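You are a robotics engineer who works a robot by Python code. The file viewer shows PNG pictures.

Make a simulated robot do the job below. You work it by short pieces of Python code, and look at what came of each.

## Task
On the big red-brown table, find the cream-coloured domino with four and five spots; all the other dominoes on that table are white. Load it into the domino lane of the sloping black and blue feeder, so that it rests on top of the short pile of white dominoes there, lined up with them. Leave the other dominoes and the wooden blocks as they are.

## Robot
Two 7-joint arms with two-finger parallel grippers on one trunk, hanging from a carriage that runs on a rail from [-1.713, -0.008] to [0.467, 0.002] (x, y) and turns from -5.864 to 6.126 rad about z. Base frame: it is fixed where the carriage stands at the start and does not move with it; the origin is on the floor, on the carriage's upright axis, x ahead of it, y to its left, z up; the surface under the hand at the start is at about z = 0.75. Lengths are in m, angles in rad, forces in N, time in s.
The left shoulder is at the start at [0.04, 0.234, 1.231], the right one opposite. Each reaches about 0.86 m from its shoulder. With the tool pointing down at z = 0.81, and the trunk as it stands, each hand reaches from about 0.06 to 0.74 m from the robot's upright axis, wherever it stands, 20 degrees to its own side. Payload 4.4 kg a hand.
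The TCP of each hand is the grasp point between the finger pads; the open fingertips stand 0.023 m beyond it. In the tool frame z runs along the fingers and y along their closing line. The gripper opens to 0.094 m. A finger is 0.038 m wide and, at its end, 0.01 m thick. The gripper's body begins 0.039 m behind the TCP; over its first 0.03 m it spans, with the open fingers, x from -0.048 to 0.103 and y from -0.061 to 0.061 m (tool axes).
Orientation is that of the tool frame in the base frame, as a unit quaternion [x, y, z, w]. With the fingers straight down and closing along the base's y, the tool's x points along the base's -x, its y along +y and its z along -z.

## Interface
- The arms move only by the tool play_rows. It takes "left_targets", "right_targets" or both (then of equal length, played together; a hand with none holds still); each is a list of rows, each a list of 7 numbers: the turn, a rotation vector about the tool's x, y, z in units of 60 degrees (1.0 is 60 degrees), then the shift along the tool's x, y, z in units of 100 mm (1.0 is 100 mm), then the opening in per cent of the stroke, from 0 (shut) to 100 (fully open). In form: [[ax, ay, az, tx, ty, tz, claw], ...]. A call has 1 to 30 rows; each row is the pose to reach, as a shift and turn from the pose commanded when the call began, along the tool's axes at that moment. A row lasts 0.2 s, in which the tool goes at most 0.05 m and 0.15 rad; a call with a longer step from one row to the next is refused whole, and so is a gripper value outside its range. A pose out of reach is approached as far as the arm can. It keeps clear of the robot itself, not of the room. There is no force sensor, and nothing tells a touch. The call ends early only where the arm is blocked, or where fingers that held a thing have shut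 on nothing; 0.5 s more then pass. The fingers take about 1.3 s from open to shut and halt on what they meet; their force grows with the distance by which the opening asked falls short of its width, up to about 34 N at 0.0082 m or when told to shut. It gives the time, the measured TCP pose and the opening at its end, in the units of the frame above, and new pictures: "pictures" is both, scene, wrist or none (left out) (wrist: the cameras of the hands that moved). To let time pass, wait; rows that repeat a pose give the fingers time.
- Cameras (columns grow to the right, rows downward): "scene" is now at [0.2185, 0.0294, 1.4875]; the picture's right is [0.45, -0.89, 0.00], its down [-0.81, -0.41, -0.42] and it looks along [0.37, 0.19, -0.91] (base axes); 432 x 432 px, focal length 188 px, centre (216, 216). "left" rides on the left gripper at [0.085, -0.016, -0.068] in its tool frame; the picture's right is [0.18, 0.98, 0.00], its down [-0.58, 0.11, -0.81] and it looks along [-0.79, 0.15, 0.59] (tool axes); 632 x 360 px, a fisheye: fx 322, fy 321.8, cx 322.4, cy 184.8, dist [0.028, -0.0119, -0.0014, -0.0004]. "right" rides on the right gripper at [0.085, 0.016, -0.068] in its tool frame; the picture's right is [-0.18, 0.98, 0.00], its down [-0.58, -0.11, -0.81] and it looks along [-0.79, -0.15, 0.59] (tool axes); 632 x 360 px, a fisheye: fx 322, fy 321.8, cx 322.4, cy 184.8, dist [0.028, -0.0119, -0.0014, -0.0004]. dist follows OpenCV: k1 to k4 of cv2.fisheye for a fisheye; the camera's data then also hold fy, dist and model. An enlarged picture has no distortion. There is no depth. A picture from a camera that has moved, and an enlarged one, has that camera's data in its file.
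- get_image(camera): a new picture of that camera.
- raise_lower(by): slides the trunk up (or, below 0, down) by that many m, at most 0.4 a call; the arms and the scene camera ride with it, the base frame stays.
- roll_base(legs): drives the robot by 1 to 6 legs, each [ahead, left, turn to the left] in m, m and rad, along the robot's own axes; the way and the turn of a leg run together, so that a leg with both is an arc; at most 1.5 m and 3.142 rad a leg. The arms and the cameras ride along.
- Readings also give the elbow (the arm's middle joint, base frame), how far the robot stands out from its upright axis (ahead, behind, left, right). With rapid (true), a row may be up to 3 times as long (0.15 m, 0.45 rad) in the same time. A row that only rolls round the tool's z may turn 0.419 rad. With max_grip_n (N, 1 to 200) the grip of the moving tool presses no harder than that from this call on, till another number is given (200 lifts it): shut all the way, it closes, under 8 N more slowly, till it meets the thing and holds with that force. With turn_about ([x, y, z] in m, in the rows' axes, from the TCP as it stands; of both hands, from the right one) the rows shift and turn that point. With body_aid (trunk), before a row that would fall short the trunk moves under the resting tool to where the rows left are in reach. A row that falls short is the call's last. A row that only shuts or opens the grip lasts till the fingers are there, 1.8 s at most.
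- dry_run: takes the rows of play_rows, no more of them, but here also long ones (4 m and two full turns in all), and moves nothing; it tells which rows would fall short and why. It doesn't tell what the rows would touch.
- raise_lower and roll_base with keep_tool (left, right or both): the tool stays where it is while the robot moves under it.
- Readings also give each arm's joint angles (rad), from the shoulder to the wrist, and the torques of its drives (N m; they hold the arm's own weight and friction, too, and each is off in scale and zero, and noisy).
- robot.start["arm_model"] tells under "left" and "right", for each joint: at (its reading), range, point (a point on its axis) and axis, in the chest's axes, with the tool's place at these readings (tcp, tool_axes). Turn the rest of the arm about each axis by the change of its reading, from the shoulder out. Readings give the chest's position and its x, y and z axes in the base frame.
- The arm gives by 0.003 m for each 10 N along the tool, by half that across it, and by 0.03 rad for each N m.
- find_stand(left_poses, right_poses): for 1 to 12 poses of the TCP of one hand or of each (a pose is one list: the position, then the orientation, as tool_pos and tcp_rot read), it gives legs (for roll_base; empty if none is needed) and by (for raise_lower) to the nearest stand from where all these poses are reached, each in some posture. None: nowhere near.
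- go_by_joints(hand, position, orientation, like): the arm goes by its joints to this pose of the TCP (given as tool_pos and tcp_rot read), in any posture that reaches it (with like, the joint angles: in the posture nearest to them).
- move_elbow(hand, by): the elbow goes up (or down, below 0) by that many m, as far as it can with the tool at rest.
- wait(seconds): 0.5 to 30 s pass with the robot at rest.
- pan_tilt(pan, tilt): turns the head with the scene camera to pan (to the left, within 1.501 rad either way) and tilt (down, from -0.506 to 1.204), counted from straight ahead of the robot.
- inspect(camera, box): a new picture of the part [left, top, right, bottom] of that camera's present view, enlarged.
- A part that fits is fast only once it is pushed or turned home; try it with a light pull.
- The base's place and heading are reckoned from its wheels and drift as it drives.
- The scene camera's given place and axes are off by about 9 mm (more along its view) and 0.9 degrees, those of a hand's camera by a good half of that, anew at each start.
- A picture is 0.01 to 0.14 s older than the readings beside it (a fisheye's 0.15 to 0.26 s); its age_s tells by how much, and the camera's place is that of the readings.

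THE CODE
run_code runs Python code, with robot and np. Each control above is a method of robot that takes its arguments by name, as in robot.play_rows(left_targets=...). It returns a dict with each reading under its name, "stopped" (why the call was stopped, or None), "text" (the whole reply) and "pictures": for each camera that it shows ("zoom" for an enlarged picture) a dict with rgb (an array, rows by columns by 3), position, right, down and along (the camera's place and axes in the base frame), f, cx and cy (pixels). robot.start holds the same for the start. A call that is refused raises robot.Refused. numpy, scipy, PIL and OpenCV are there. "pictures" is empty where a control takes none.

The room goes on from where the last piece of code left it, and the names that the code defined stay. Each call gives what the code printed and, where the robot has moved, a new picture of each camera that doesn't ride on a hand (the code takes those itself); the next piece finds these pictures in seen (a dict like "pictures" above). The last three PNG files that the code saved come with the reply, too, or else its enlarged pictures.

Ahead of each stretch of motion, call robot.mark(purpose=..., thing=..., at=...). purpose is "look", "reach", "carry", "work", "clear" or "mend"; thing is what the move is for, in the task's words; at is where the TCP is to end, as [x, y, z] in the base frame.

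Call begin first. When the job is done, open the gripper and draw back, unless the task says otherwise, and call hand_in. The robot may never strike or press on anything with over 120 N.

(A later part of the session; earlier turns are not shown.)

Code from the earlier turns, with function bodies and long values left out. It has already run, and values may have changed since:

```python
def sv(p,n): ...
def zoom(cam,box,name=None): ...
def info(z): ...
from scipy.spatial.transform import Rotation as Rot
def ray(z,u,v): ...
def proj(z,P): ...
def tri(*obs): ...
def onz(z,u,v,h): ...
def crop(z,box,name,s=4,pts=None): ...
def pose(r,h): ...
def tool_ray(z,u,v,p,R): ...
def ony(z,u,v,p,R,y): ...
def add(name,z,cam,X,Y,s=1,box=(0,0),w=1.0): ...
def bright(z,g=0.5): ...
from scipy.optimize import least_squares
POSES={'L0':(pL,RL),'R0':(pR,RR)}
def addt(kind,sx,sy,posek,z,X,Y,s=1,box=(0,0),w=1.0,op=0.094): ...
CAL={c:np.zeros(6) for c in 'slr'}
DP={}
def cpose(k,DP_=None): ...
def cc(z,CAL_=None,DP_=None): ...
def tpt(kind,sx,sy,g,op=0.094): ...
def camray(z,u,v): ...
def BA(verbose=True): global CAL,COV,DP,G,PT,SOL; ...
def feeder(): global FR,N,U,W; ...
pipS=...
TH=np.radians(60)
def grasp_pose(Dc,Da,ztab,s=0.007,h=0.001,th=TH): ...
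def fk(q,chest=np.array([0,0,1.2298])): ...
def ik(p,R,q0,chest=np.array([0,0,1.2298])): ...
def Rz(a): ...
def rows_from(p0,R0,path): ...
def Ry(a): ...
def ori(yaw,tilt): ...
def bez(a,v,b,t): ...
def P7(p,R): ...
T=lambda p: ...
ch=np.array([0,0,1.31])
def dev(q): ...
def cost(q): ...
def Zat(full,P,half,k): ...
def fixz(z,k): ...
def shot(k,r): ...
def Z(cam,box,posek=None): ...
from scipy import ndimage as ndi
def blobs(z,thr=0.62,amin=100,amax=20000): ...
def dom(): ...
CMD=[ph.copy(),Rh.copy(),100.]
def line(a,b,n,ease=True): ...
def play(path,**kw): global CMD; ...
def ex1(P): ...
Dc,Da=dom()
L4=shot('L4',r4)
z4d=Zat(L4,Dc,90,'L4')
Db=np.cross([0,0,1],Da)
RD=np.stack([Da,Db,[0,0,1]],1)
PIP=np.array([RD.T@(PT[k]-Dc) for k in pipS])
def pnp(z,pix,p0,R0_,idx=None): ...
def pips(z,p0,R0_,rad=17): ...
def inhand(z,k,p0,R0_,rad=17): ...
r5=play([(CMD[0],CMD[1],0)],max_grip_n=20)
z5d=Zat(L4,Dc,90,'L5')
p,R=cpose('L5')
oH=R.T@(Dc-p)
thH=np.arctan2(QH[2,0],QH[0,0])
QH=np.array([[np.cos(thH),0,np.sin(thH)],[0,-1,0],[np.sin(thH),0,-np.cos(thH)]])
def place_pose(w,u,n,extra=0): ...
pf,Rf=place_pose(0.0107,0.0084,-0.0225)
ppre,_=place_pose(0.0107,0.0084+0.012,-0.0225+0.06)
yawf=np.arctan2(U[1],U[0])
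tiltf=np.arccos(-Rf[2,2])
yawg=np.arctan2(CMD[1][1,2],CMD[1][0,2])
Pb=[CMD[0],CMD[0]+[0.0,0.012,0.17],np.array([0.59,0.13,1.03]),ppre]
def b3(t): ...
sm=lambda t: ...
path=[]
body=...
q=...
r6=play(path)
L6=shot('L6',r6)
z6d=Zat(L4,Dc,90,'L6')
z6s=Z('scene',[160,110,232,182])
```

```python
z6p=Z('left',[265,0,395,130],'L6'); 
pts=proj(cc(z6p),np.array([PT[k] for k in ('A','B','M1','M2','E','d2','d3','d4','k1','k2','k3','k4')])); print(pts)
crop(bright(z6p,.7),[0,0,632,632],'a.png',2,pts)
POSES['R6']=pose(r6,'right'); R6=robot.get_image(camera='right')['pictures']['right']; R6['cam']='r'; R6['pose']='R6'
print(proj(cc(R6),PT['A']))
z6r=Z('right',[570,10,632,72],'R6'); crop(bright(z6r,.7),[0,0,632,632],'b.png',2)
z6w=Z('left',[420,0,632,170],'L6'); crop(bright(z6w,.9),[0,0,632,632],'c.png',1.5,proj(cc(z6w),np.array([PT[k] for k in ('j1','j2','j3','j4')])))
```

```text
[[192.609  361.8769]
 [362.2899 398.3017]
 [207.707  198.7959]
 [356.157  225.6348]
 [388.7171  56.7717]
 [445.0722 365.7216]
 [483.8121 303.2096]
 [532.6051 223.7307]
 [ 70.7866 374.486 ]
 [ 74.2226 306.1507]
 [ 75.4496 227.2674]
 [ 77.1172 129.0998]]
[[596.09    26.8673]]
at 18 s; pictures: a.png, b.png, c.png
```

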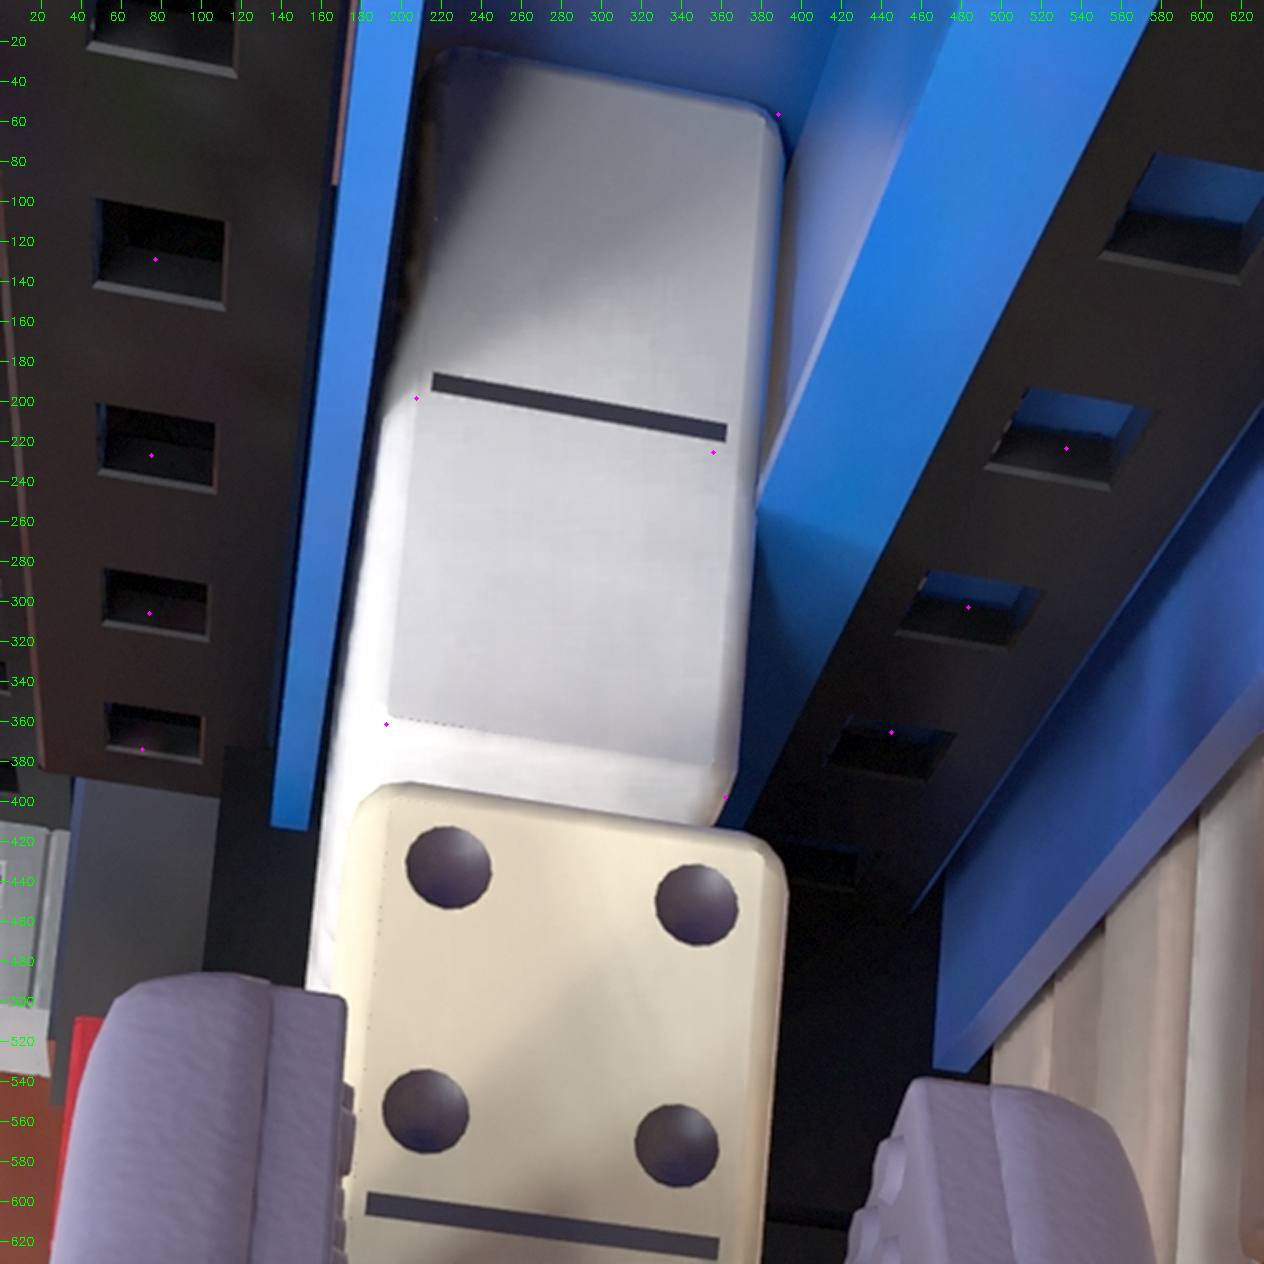

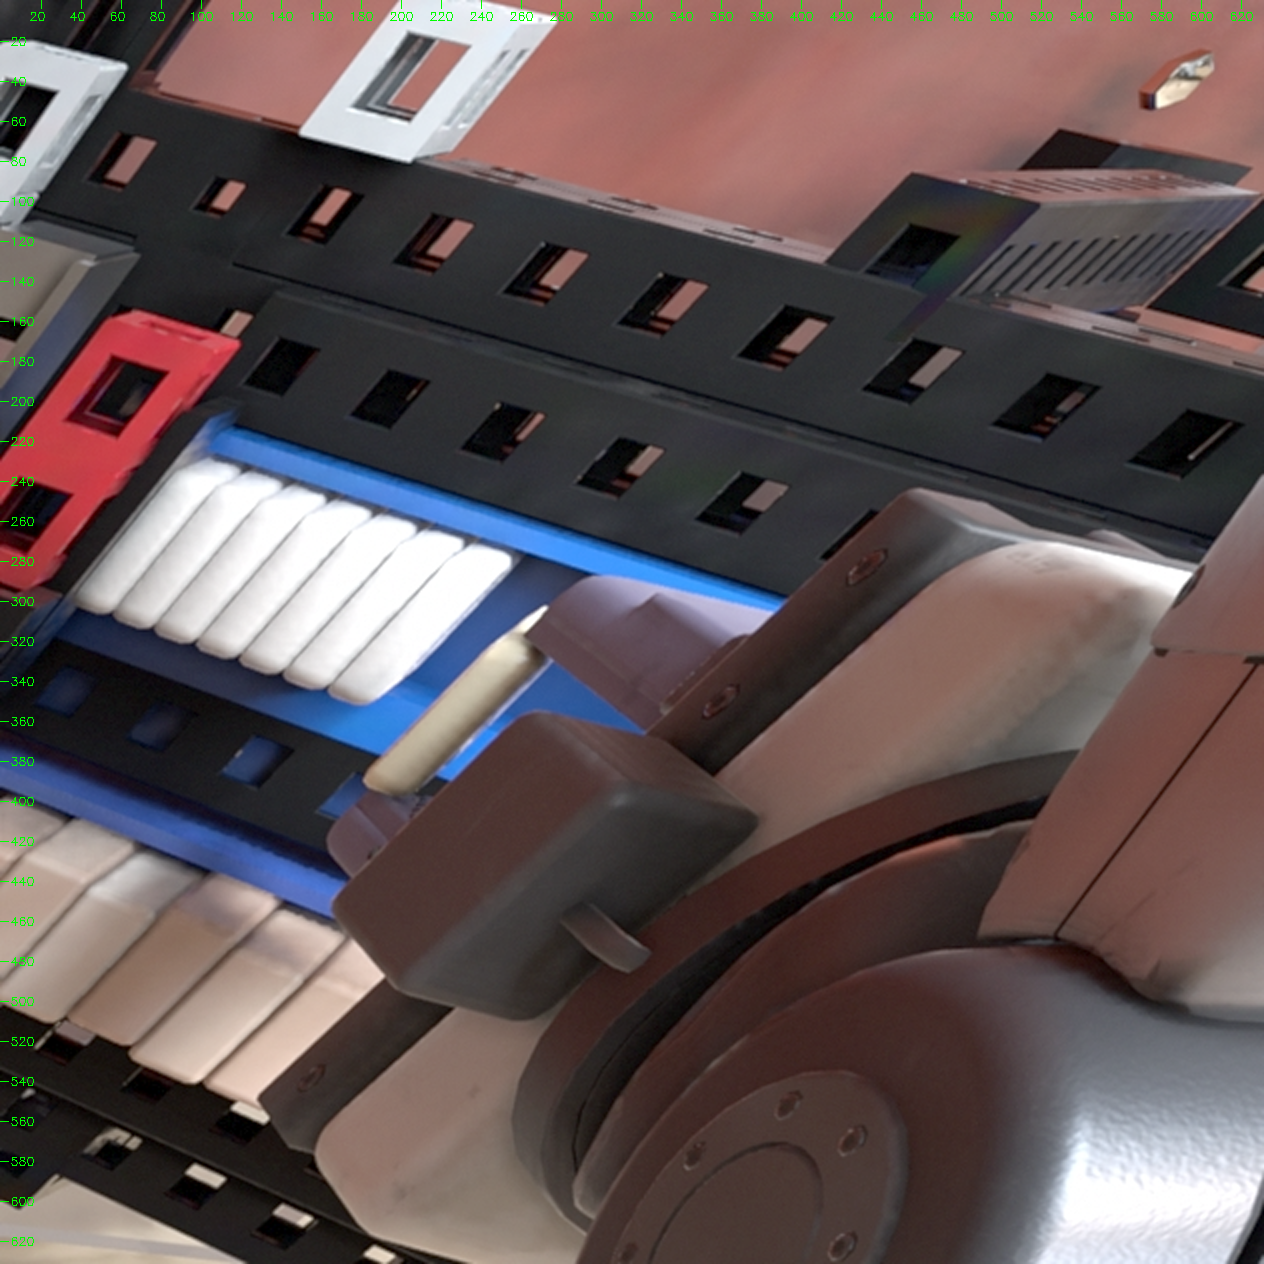

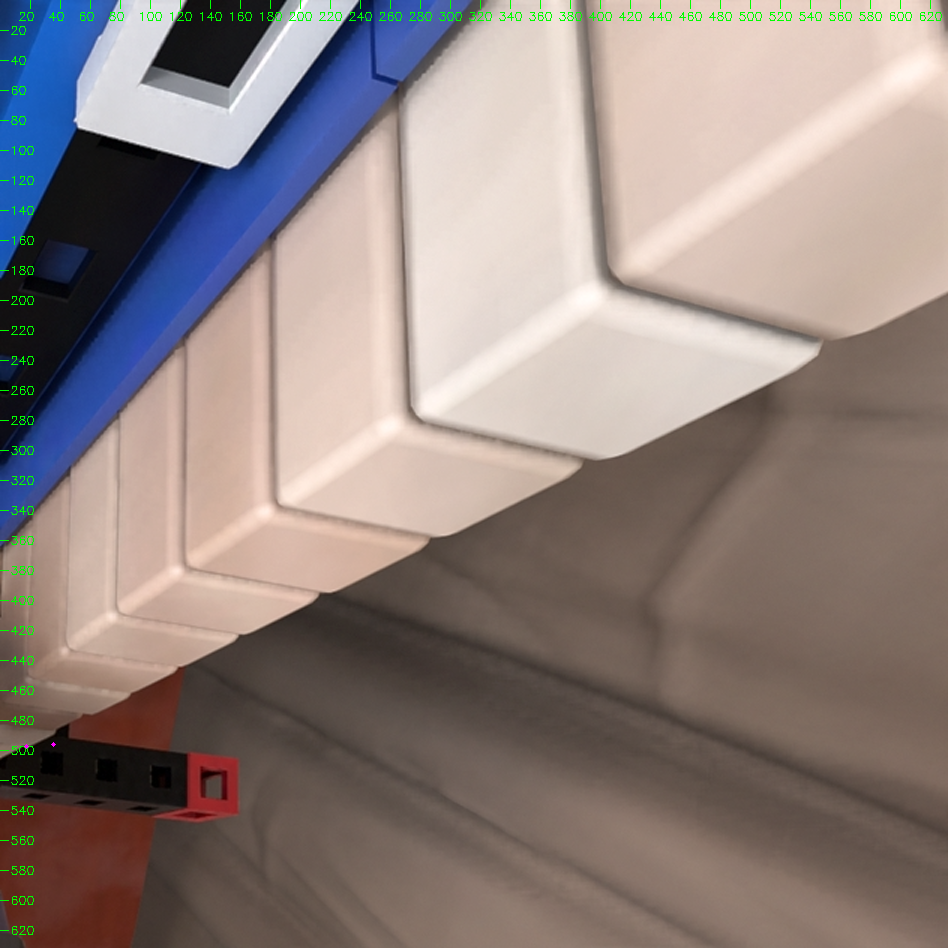

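```python
for k,v in {'M1':(433,381),'M2':(727,433),'k4':(161,254),'k3':(157,448),'k2':(156,604),'k1':(155,732),'d4':(1070,439),'d3':(968,608),'d2':(889,748)}.items(): add(k,z6p,'l',*v,2,w=.6)
for k,v in {'k1':(282,367),'k2':(390,399),'k3':(504,432),'k4':(620,467),'k5':(742,504),'d1':(66,691),'d2':(160,725),'d3':(256,761),'w1':(300,133),'w2':(412,162)}.items(): add(k,z6r,'r',*v,2,w=.7)
add('c1',z6w,'l',236,168,1.5,w=.3)
def tpt(kind,sx,sy,g,op=0.094):
    if kind=='so': return np.array([sx*g[0],sy*g[1],g[3]])
    if kind=='si': return np.array([sx*g[0],sy*g[2],g[3]])
    if kind=='t': return np.array([sx*g[4],sy*(g[5]-.047+op/2),g[6]])
    if kind=='b': return np.array([sx*g[7],sy*(g[5]-.047+op/2),g[8]])
addt('so',-1,-1,'L6',z6r,866,567,2,w=.5);addt('si',-1,-1,'L6',z6r,720,702,2,w=.5);addt('so',-1,1,'L6',z6r,311,1079,2,w=.5)
def onplane(z,X,Y,P0,n,s=2):
    o,d=ray(cc(z),(X+.5)/s-.5,(Y+.5)/s-.5); return o+d*((P0-o)@n)/(d@n)
p,R=cpose('L6'); m1=onplane(z6p,367,1203,p+R@oH,R@QH[:,2]); m2=onplane(z6p,719,1249,p+R@oH,R@QH[:,2]); ML=np.linalg.norm(m1-m2); print('midline',ML,R.T@((m1+m2)/2-p),oH)
EXTRA=[ex1,lambda P:np.array([(np.linalg.norm(P['M1']-P['M2'])-ML)/0.00015])]
BA(False); print(SOL.cost,CAL['l'],DP['L6']); Dc,Da=dom(); feeder()
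p5,R5=cpose('L5'); print('oH now',R5.T@(Dc-p5))
O=(PT['M1']+PT['M2'])/2
ff=lambda P:(FR.T@(P-O)*1000).round(1)
for k in ('A','B','C','D','M1','M2','E','d3','d4','d5','d6','k4','k5','seamf','seamn','j1','j3','c1'): print(k,ff(PT[k]))
p,R=cpose('L6'); print('domino',ff(p+R@oH),FR.T@R@QH); print('cam',ff(cc(z6p)['position']))
print('pile top',[ff(onplane(z6p,X,Y,O-0.001*U,U)) for X,Y in [(600,75),(764,435),(555,760)]])
for nn in (0,0.001,-0.001):
    print('near wall',[ff(onplane(z6p,X,Y,O+nn*N,N)) for X,Y in [(421,2),(308,828),(357,2),(271,824)]])
    print('far wall',[ff(onplane(z6p,X,Y,O+nn*N,N)) for X,Y in [(958,2),(757,505),(1158,2),(745,825)]])
for X,Y in [(425,415),(283,497),(192,563),(625,275)]: print('wood',ff(onplane(z6w,X,Y,O+0.046*W,W,1.5)))
```

```text
midline 0.018940273427638998 [-0.004   0.0001  0.0349] [-0.0041  0.      0.0347]
35.05723418342966 [-0.002  -0.0023 -0.0053  0.0053 -0.0041  0.0087] [-0.0001 -0.0002  0.0001  0.0003  0.0011  0.0008]
[ 0.3646 -0.1067  0.7588] [ 0.0376  0.0062 -0.    ] 0.03813894600941159 9.311818217975176
pitch 0.020252879067774107 U [0.1927 0.6137 0.7657] elev 49.96595513451582 az 72.57221080294327
[ 0.9541 -0.2995  0.    ] [-0.2293 -0.7305  0.6432]
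oH now [-0.004  -0.0009  0.0346]
A [-10.   -0.   22.4]
B [11.5  0.2 23.8]
C [-11.4 -58.3  24.1]
D [ 11.7 -59.1  23.9]
M1 [-9.5  0.1  0. ]
M2 [ 9.5 -0.1 -0. ]
E [ 11.8  -1.  -24.3]
d3 [28.8 -9.9  3. ]
d4 [28.9 10.1  3.3]
d5 [29.2 29.9  3.1]
d6 [29.2 49.8  3. ]
k4 [-26.9   1.7  -4.1]
k5 [-26.8  21.9  -4.6]
seamf [ 14.  105.2  -0.5]
seamn [-12.6 105.1   0.8]
j1 [70.9 -0.6 52.8]
j3 [47.6 -1.4 50.2]
c1 [39.5 91.2  9.2]
domino [-0.2 19.2 59.9] [[ 0.0008 -1.      0.0025]
 [ 0.0033  0.0025  1.    ]
 [-1.     -0.0008  0.0033]]
cam [-16.8 153.5 103.2]
pile top [array([ -0.6,  -1. , -23.8]), array([12., -1., -1.]), array([ 0.4, -1. , 23.1])]
near wall [array([-13.4,  30.5,   0. ]), array([-13.4, -64.2,   0. ]), array([-16.6,  29.7,   0. ]), array([-16.6, -64.5,  -0. ])]
far wall [array([13. , 37.3,  0. ]), array([13.1, -7.1,  0. ]), array([22.5, 39.8,  0. ]), array([ 22.5, -51.6,  -0. ])]
near wall [array([-13.4,  31.7,   1. ]), array([-13.5, -62.1,   1. ]), array([-16.6,  30.9,   1. ]), array([-16.6, -62.3,   1. ])]
far wall [array([12.7, 38.5,  1. ]), array([12.8, -5.5,  1. ]), array([22.1, 40.9,  1. ]), array([ 22.1, -49.6,   1. ])]
near wall [array([-13.3,  29.3,  -1. ]), array([-13.4, -66.3,  -1. ]), array([-16.6,  28.5,  -1. ]), array([-16.6, -66.6,  -1. ])]
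far wall [array([13.3, 36.2, -1. ]), array([13.4, -8.6, -1. ]), array([22.9, 38.7, -1. ]), array([ 22.8, -53.6,  -1. ])]
wood [ 46.  105.7  52. ]
wood [46.  90.7 50.4]
wood [46.  76.6 50.7]
wood [ 46.  119.2  51.6]
at 18 s; pictures: none, as the robot has not moved
```

```python
fin=CMD[0]+FR@np.array([0,0.0092-0.0192,0.006-0.0599])
robot.mark(purpose='carry',thing='cream-coloured domino',at=[float(x) for x in fin])
r7=play(line(CMD,(CMD[0]+FR@np.array([0,0.012-0.0192,0.029-0.0599]),CMD[1],0),5))
L7=shot('L7',r7); z7p=Z('left',[265,20,395,150],'L7'); pts=proj(cc(z7p),np.array([PT[k] for k in ('M1','M2','E','d2','d3','d4','d5','k1','k2','k3','k4','k5')]))
crop(bright(z7p,.7),[0,0,632,632],'a.png',2,pts)
z7r=Z('right',[570,10,632,72],'R6'); crop(bright(z7r,.7),[0,0,632,632],'b.png',2)
```

```text
stopped None t 19.3 pos [0.664  0.3747 0.9769] err mm [-0.8 -1.3 -0.9] rot [ 0.0066 -0.0015 -0.0021] grip 0.0238
q [0.803, 0.243, -0.169, 1.037, -0.045, -1.702, -1.922] tq [22.55, 3.6, 2.65, 7.41, -0.59, 0.08, -0.11] elbow [0.325, 0.3187, 1.0816] chest [-0.0006, -0.0003, 1.311]
cam-derived vs reading [-0.0006  0.002   0.0011] [-0.0029  0.0001 -0.0011]
at 19 s; pictures: scene, a.png, b.png
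```

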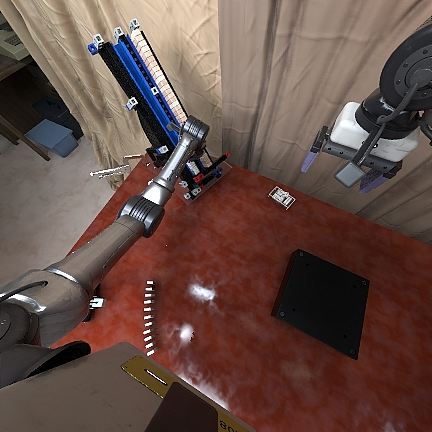

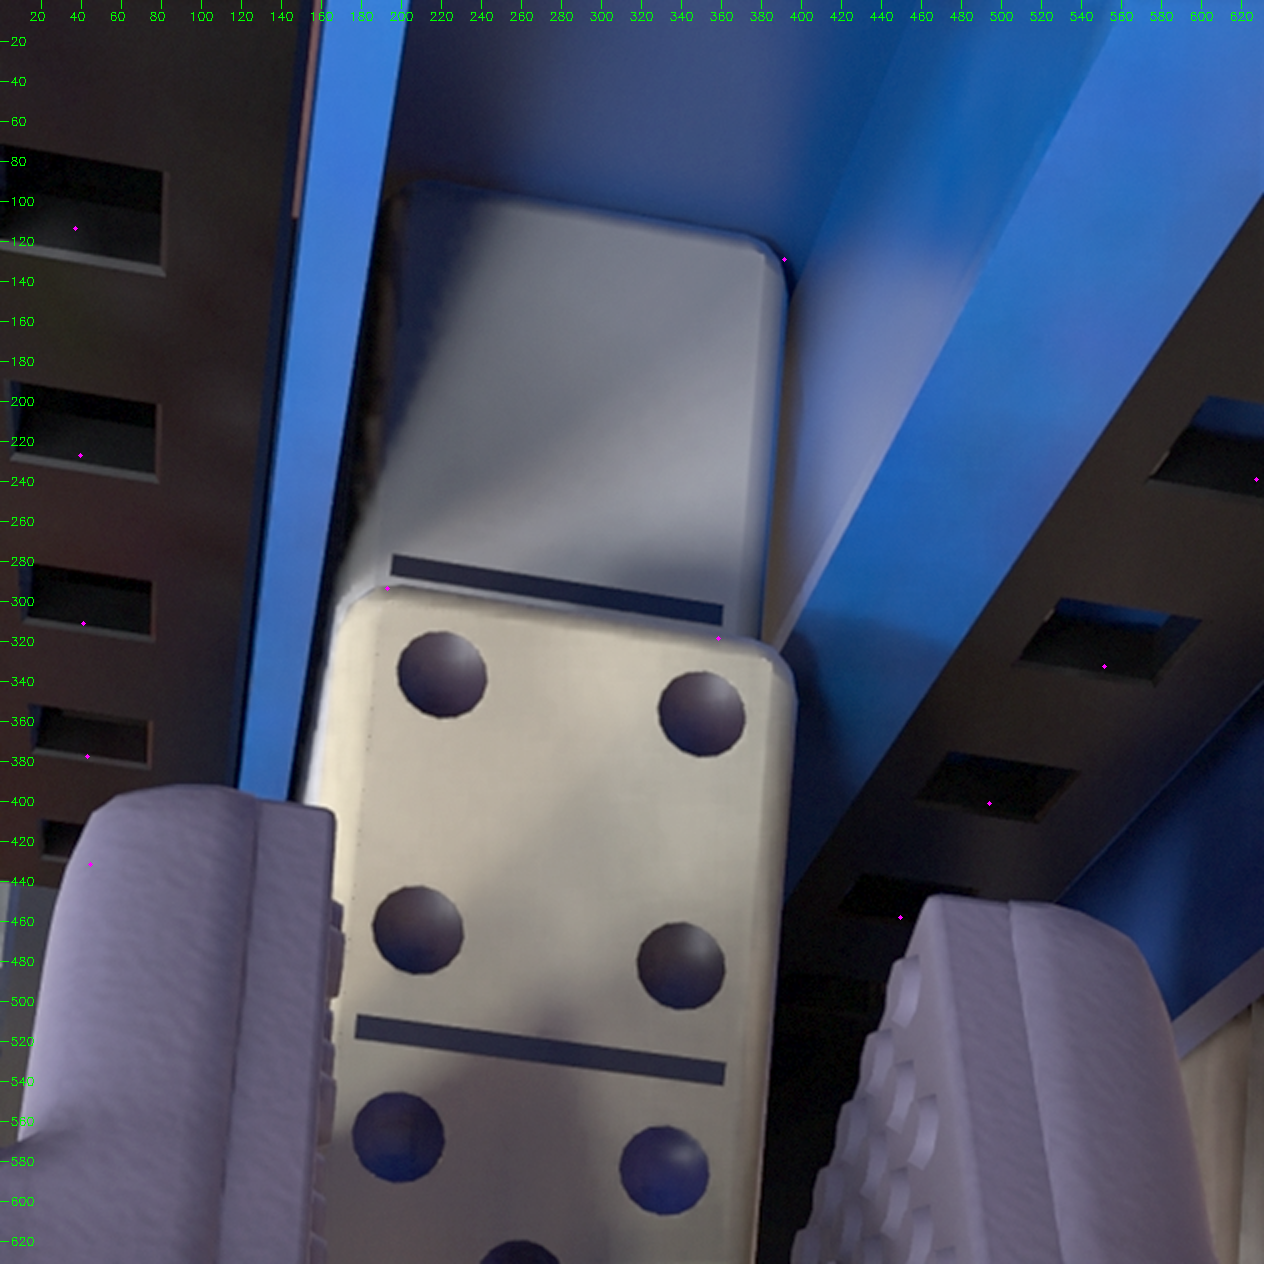

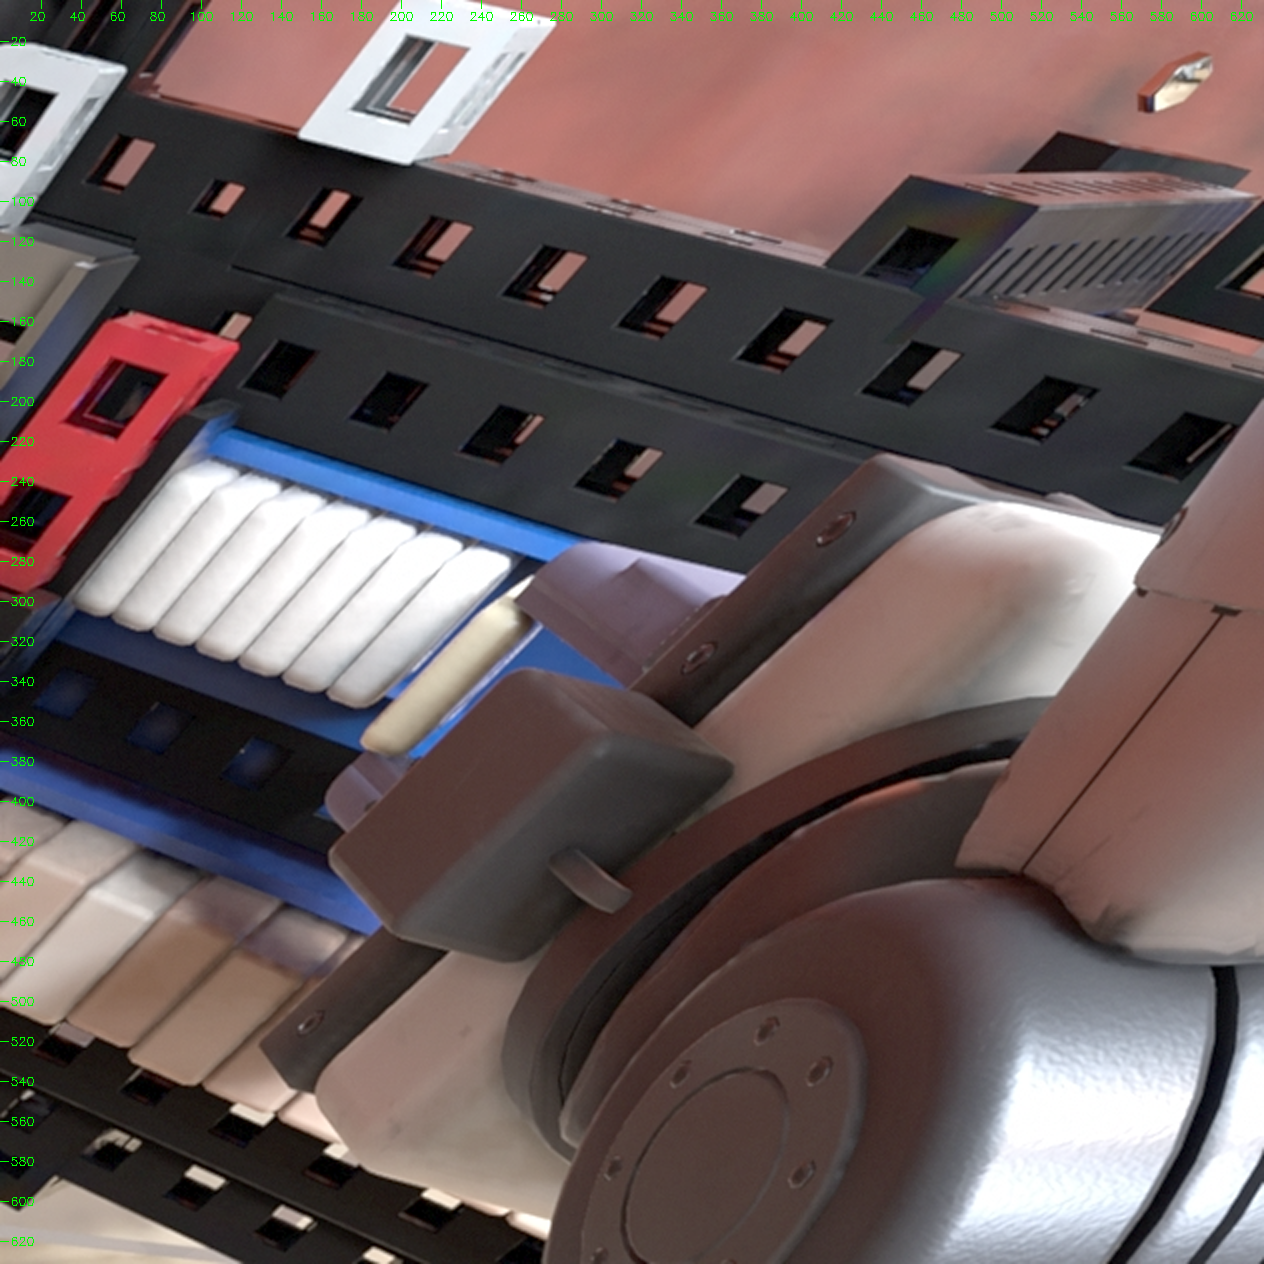

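```python
for k,v in {'M1':(392,564),'M2':(723,615),'k4':(84,431),'k3':(88,602),'k2':(92,736),'d4':(1107,641),'d3':(996,786)}.items(): add(k,z7p,'l',*v,2,w=.6)
addt('so',-1,-1,'L7',z7r,837,526,2,w=.5);addt('si',-1,-1,'L7',z7r,699,655,2,w=.5);addt('so',-1,1,'L7',z7r,311,1020,2,w=.5)
BA(False); print(SOL.cost,CAL['l'],DP['L6'],DP['L7']); feeder(); O=(PT['M1']+PT['M2'])/2
for k,z,(a,b) in [('L6',z6p,((367,1203),(719,1249))),('L7',z7p,((356,1025),(725,1074)))]:
    p,R=cpose(k); m1=onplane(z,*a,p+R@oH,R@QH[:,2]); m2=onplane(z,*b,p+R@oH,R@QH[:,2])
    print('domino',ff(p+R@oH),ff((m1+m2)/2),np.linalg.norm(m1-m2),np.linalg.norm(PT['M1']-PT['M2']))
print(FR.T@R@QH)
print('walls',[ff(onplane(z7p,X,Y,O,N)) for X,Y in [(410,2),(288,797),(779,650),(980,283)]])
for q_ in [(.019,.012,.023),(-.019,.012,.023),(.026,.0475,-.039),(.103,-.016,-.039)]: print(q_,ff(p+R@np.array(q_)))
```

```text
38.11228490977168 [-0.0021 -0.0022 -0.0052  0.0054 -0.0039  0.0087] [ 0.0002  0.0001 -0.0003  0.001   0.0006  0.0008] [-0.0001 -0.0004  0.0007 -0.0008  0.0008  0.0001]
pitch 0.02027295472158793 U [0.1927 0.6136 0.7657] elev 49.970800776272206 az 72.56182044217373
[ 0.954  -0.2997  0.    ] [-0.2295 -0.7305  0.6432]
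domino [-0.3 19.5 60.1] [-0.2 19.5 59.9] 0.018971454566190996 0.01895807843574598
domino [-0.3 12.2 30.9] [-0.2 12.2 30.7] 0.019004930846903287 0.01895807843574598
[[ 0.0019 -1.      0.0027]
 [ 0.0033  0.0027  1.    ]
 [-1.     -0.0019  0.0033]]
walls [array([-13.2,  46. ,  -0. ]), array([-13.3, -35. ,   0. ]), array([13.5, -3.2, -0. ]), array([13.8, 34.4,  0. ])]
(0.019, 0.012, 0.023) [11.8 38.1 29.7]
(-0.019, 0.012, 0.023) [11.7  5.1 48.5]
(0.026, 0.0475, -0.039) [47.3 74.8 80.1]
(0.103, -0.016, -0.039) [-16.  141.8  41.9]
at 19 s; pictures: none, as the robot has not moved
```

```python
path=[]
for t in np.linspace(0,1,8)[1:]:
    s=0.5*t+0.5*sm(t); path.append((CMD[0]+FR@np.array([0.0001*s,-0.003*t*t,-0.0248*s]),CMD[1],0))
robot.mark(purpose='carry',thing='cream-coloured domino',at=[float(x) for x in path[-1][0]])
r8=play(path)
L8=shot('L8',r8); z8p=Z('left',[250,50,400,200],'L8'); pts=proj(cc(z8p),np.array([PT[k] for k in ('M1','M2','E','d4','d5','d6','k4','k5','k6','k7')]))
crop(bright(z8p,.7),[0,0,632,632],'a.png',2,pts)
z8r=Z('right',[570,10,632,72],'R6'); crop(bright(z8r,.7),[0,0,632,632],'b.png',2)
crop(bright(L8,.7),[0,0,632,360],'c.png',2)
```

```text
stopped None t 21.0 pos [0.6711 0.3914 0.9601] err mm [ 1.1 -0.8  0.5] rot [ 0.0059 -0.0044 -0.001 ] grip 0.0238
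q [0.824, 0.253, -0.169, 0.935, -0.038, -1.618, -1.932] tq [23.18, 3.35, 2.27, 7.53, -0.63, -0.03, -0.09] elbow [0.3288, 0.3237, 1.088] chest [-0.0004, -0.0003, 1.311]
cam-derived vs reading [-0.0006  0.0001 -0.0004] [-0.0016  0.0023 -0.0026]
at 21 s; pictures: scene, a.png, b.png, c.png
```

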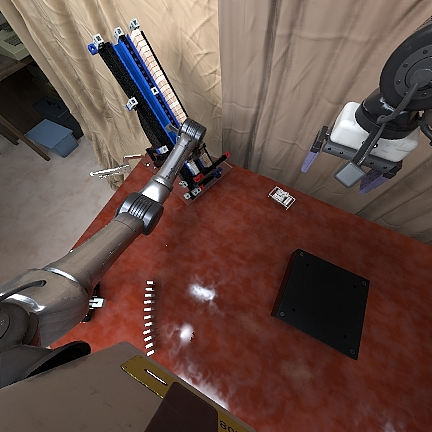

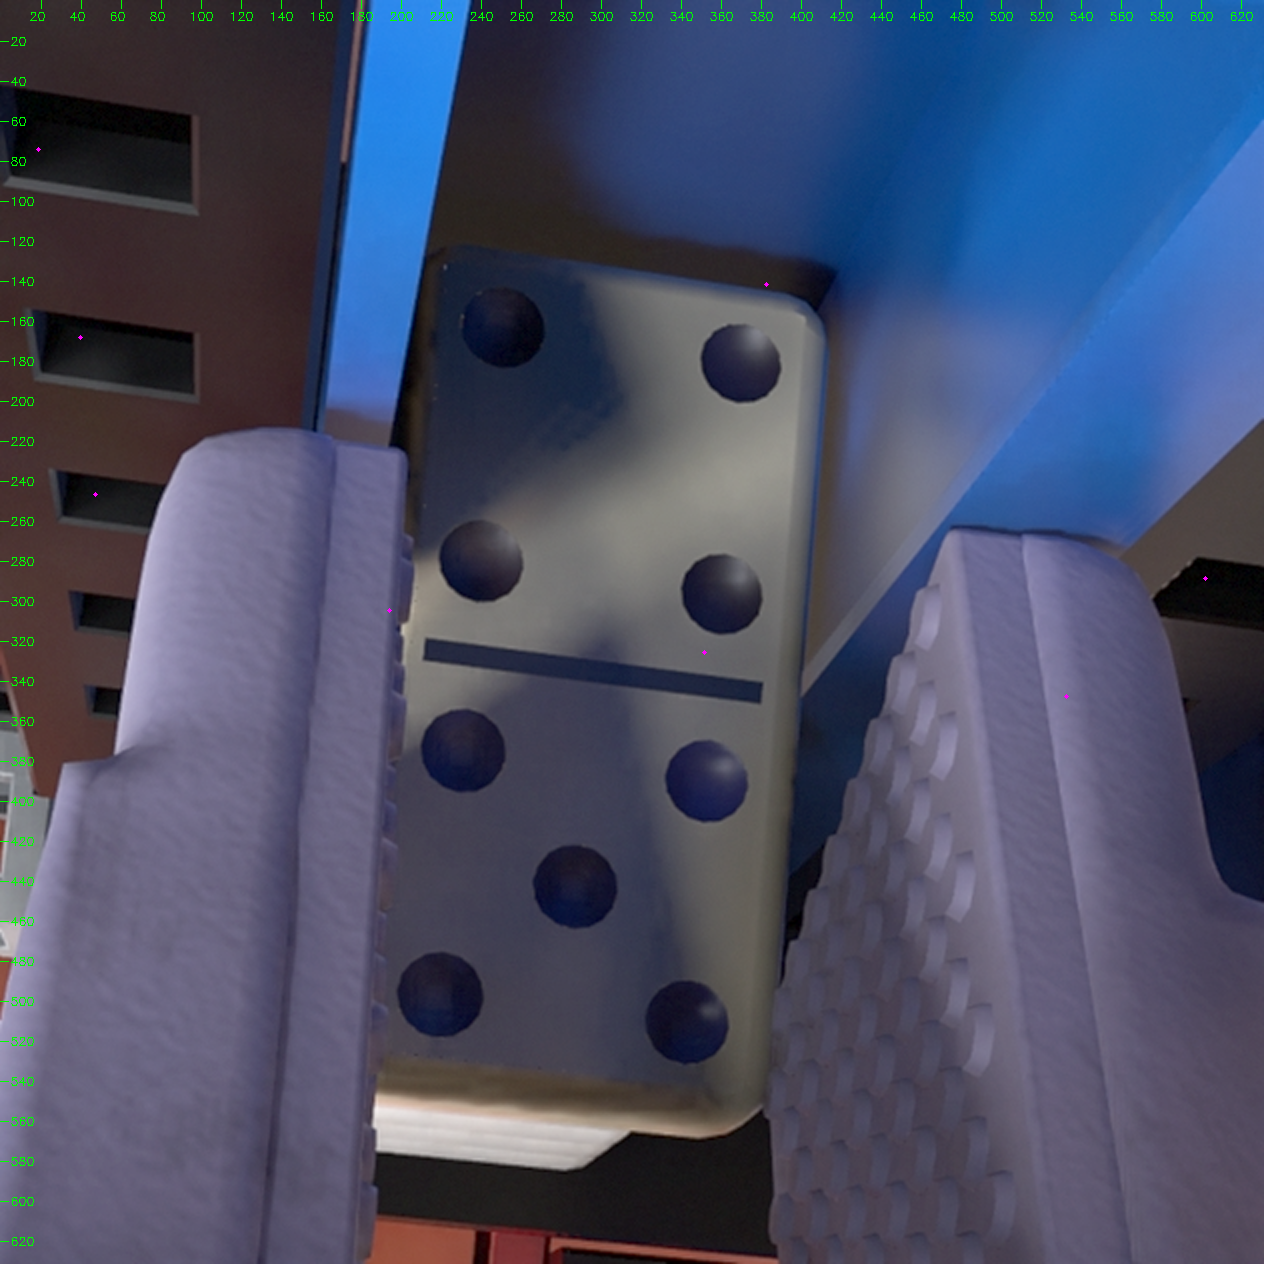

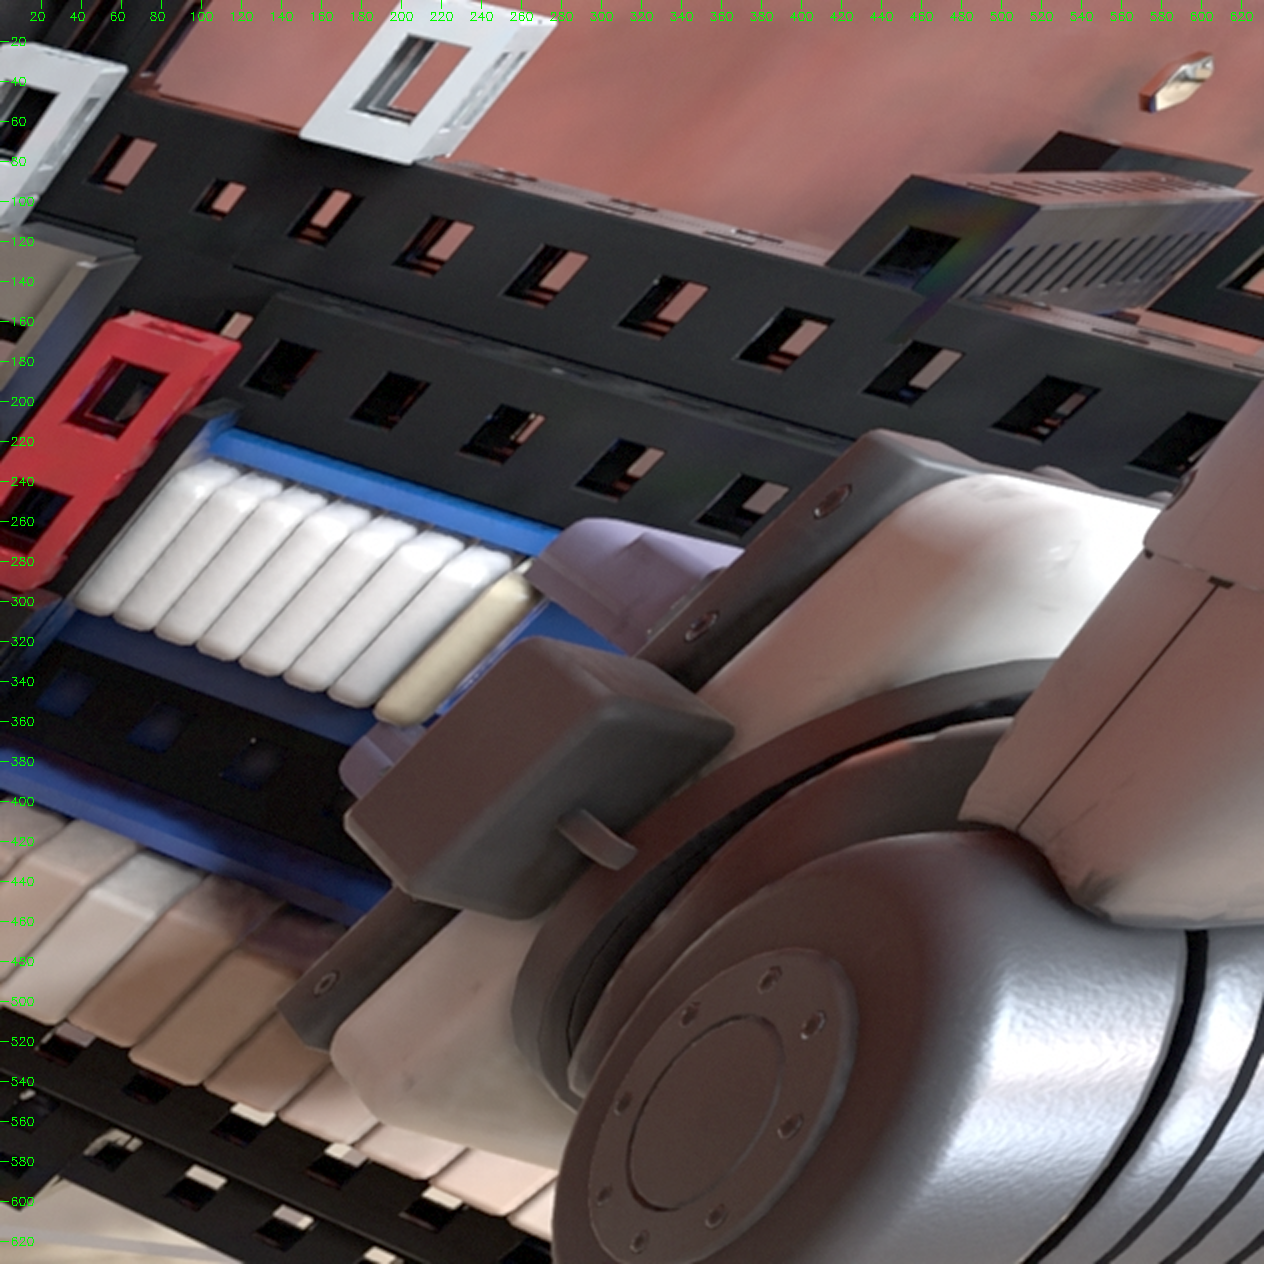

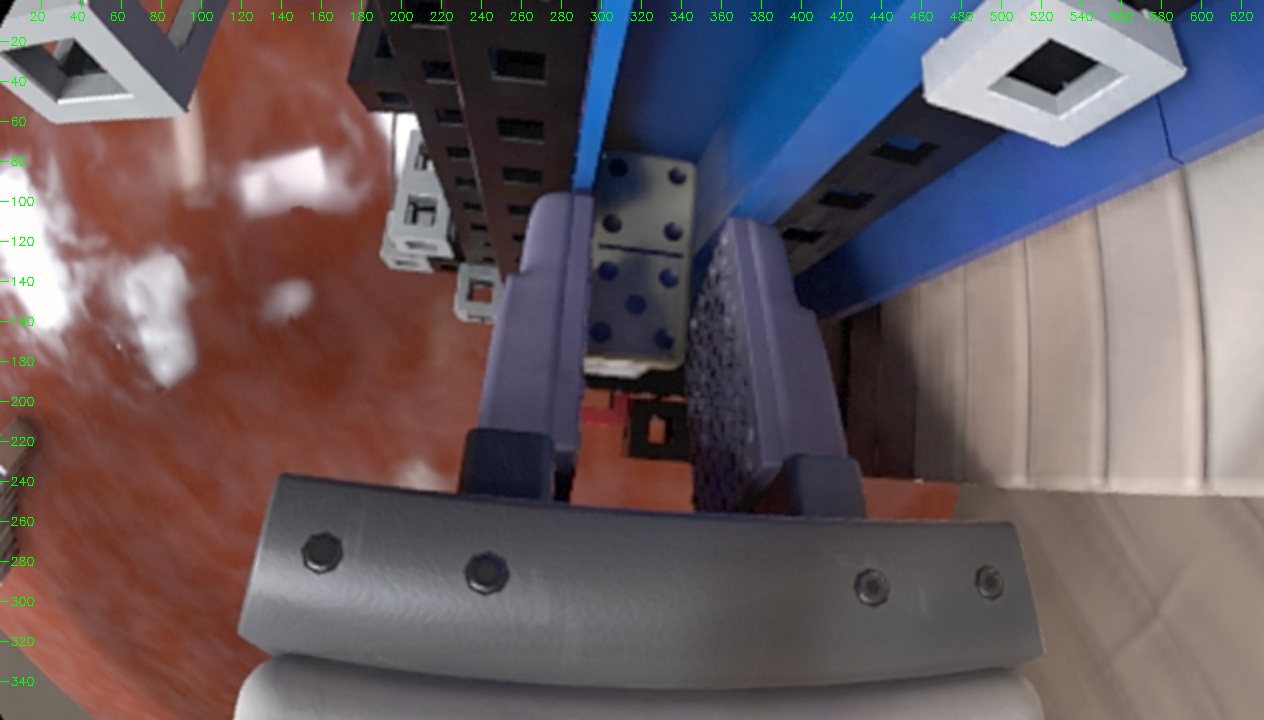

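```python
robot.mark(purpose='clear',thing='cream-coloured domino',at=[float(x) for x in CMD[0]])
r9=play([(CMD[0],CMD[1],32)])
L9=shot('L9',r9); z9p=Z('left',[250,50,400,200],'L9')
crop(bright(z9p,.7),[0,0,632,632],'a.png',2)
z9r=Z('right',[570,10,632,72],'R6'); crop(bright(z9r,.7),[0,0,632,632],'b.png',2)
```

```text
stopped None t 21.7 pos [0.6718 0.3928 0.9595] err mm [ 1.8  0.6 -0.1] rot [ 0.0018  0.0051 -0.0025] grip 0.0297
q [0.826, 0.253, -0.168, 0.929, -0.035, -1.623, -1.936] tq [22.92, 3.71, 2.34, 7.22, -0.54, 0.09, -0.1] elbow [0.3286, 0.3234, 1.0875] chest [-0.0005, -0.0003, 1.311]
cam-derived vs reading [-0.0023 -0.0014 -0.0011] [-0.0003  0.0017  0.0005]
at 22 s; pictures: scene, a.png, b.png
```

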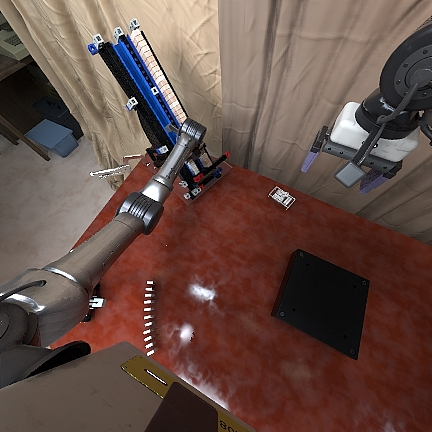

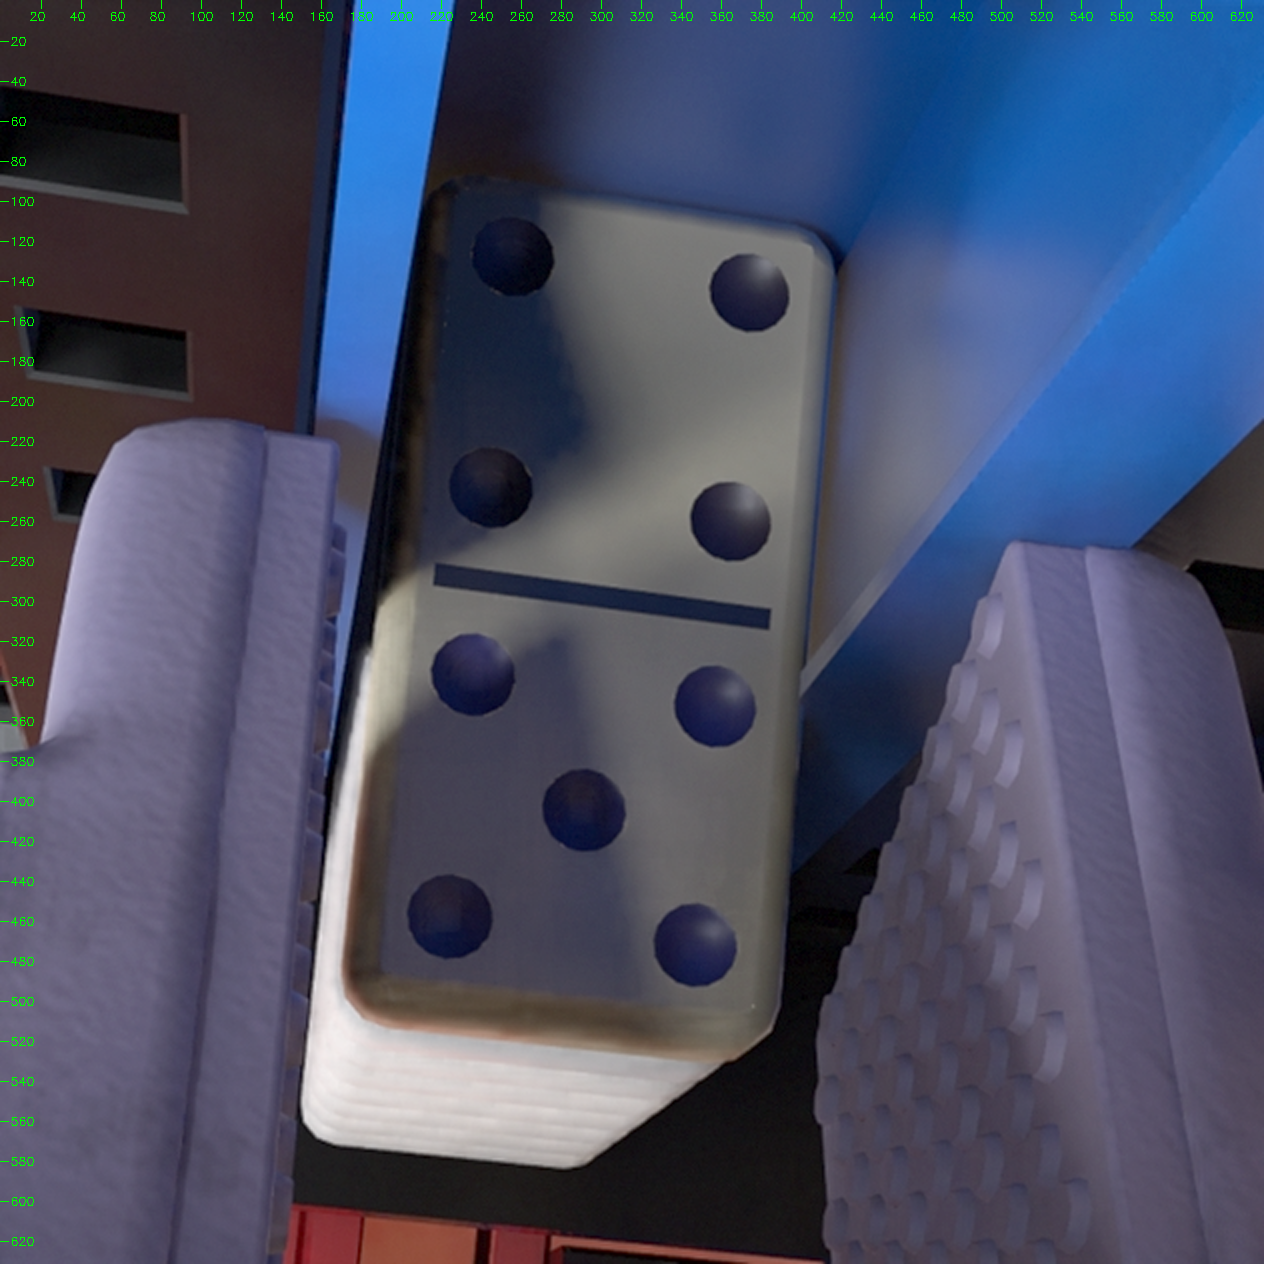

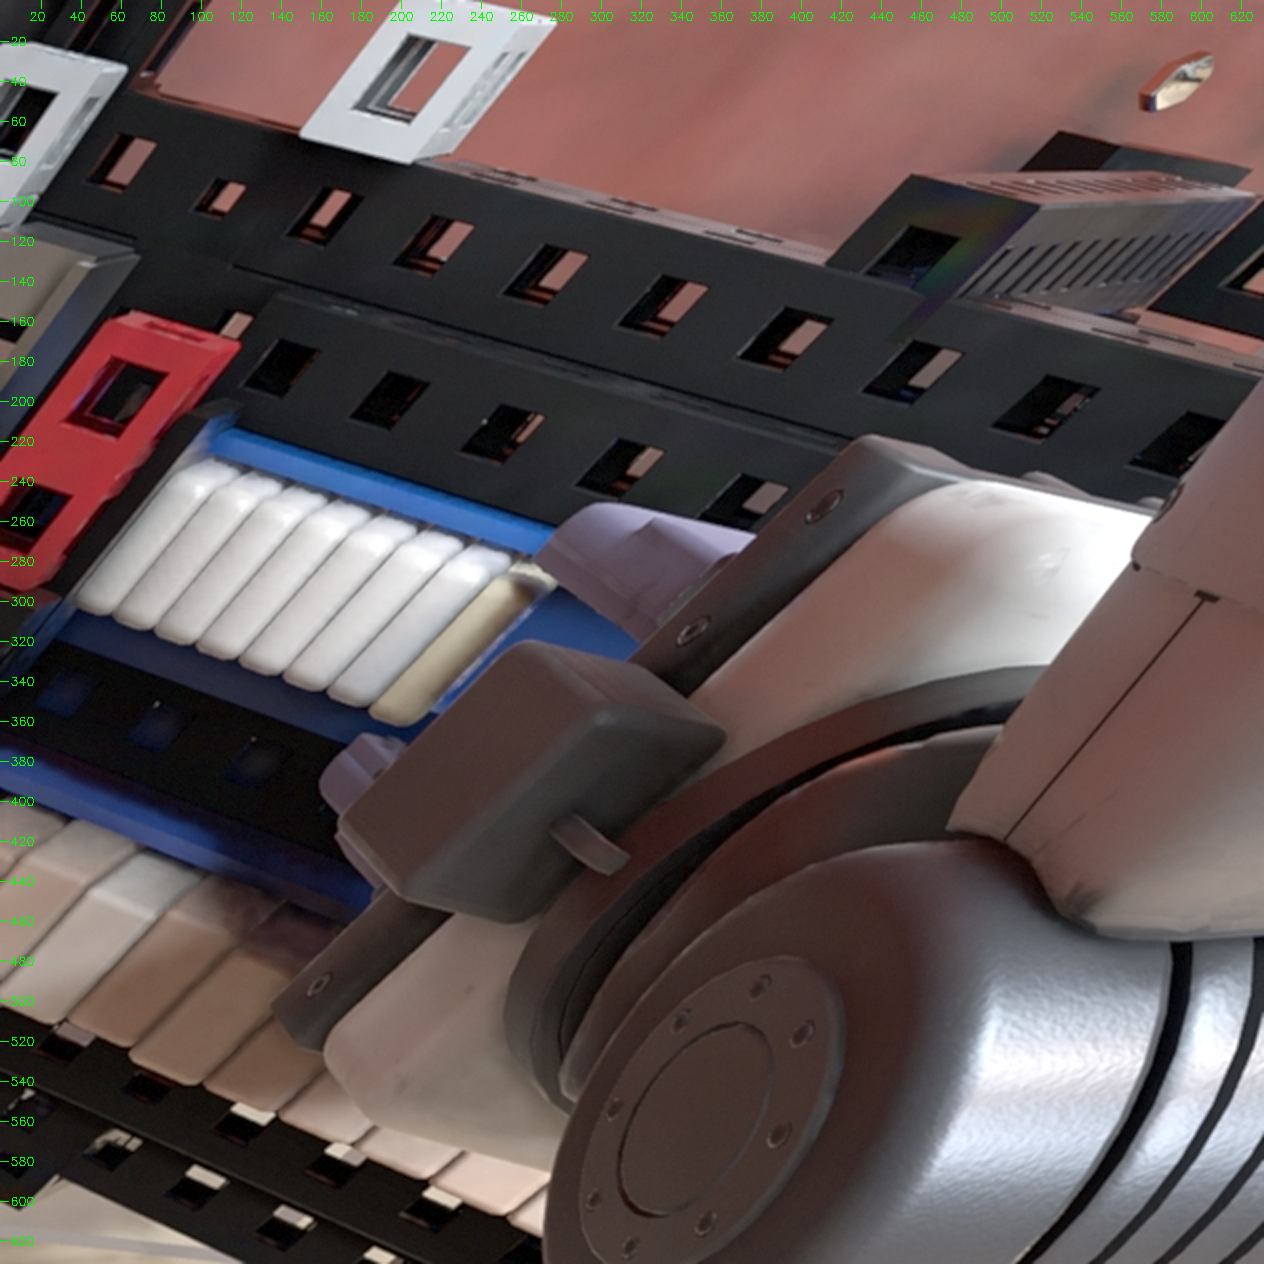

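```python
path=[]
for t in np.linspace(0,1,10)[1:]:
    s=0.3*t+0.7*sm(t); path.append((CMD[0]+FR@np.array([-0.001*min(1,s*10)-0.04*sm((s-0.2)/0.8),0.01*s,0.14*s]),CMD[1],32+68*np.clip((s-0.25)/0.7,0,1)))
robot.mark(purpose='clear',thing='cream-coloured domino',at=[float(x) for x in path[-1][0]])
r10=play(path)
L10=shot('L10',r10)
zz=Z('scene',[165,125,235,195]); crop(bright(zz,.8),[0,0,432,432],'a.png',2)
z10r=Z('right',[570,10,632,72],'R6'); crop(bright(z10r,.8),[0,0,632,632],'b.png',1.5)
zz=Z('scene',[100,160,320,380]); crop(zz,[0,0,432,432],'c.png',2)
```

```text
stopped None t 24.1 pos [0.6012 0.3106 1.0573] err mm [0.5 2.2 0. ] rot [-0.003   0.0032  0.0043] grip 0.0935
q [0.7, -0.061, 0.136, 1.51, -0.508, -2.012, -2.211] tq [21.51, -0.34, -1.14, 6.34, -0.56, 0.15, -0.07] elbow [0.3048, 0.2167, 1.0436] chest [-0.0002, 0.0011, 1.3109]
cam-derived vs reading [-0.0022 -0.0009 -0.0001] [ 0.0007 -0.0012 -0.0032]
at 24 s; pictures: scene, a.png, b.png, c.png
```

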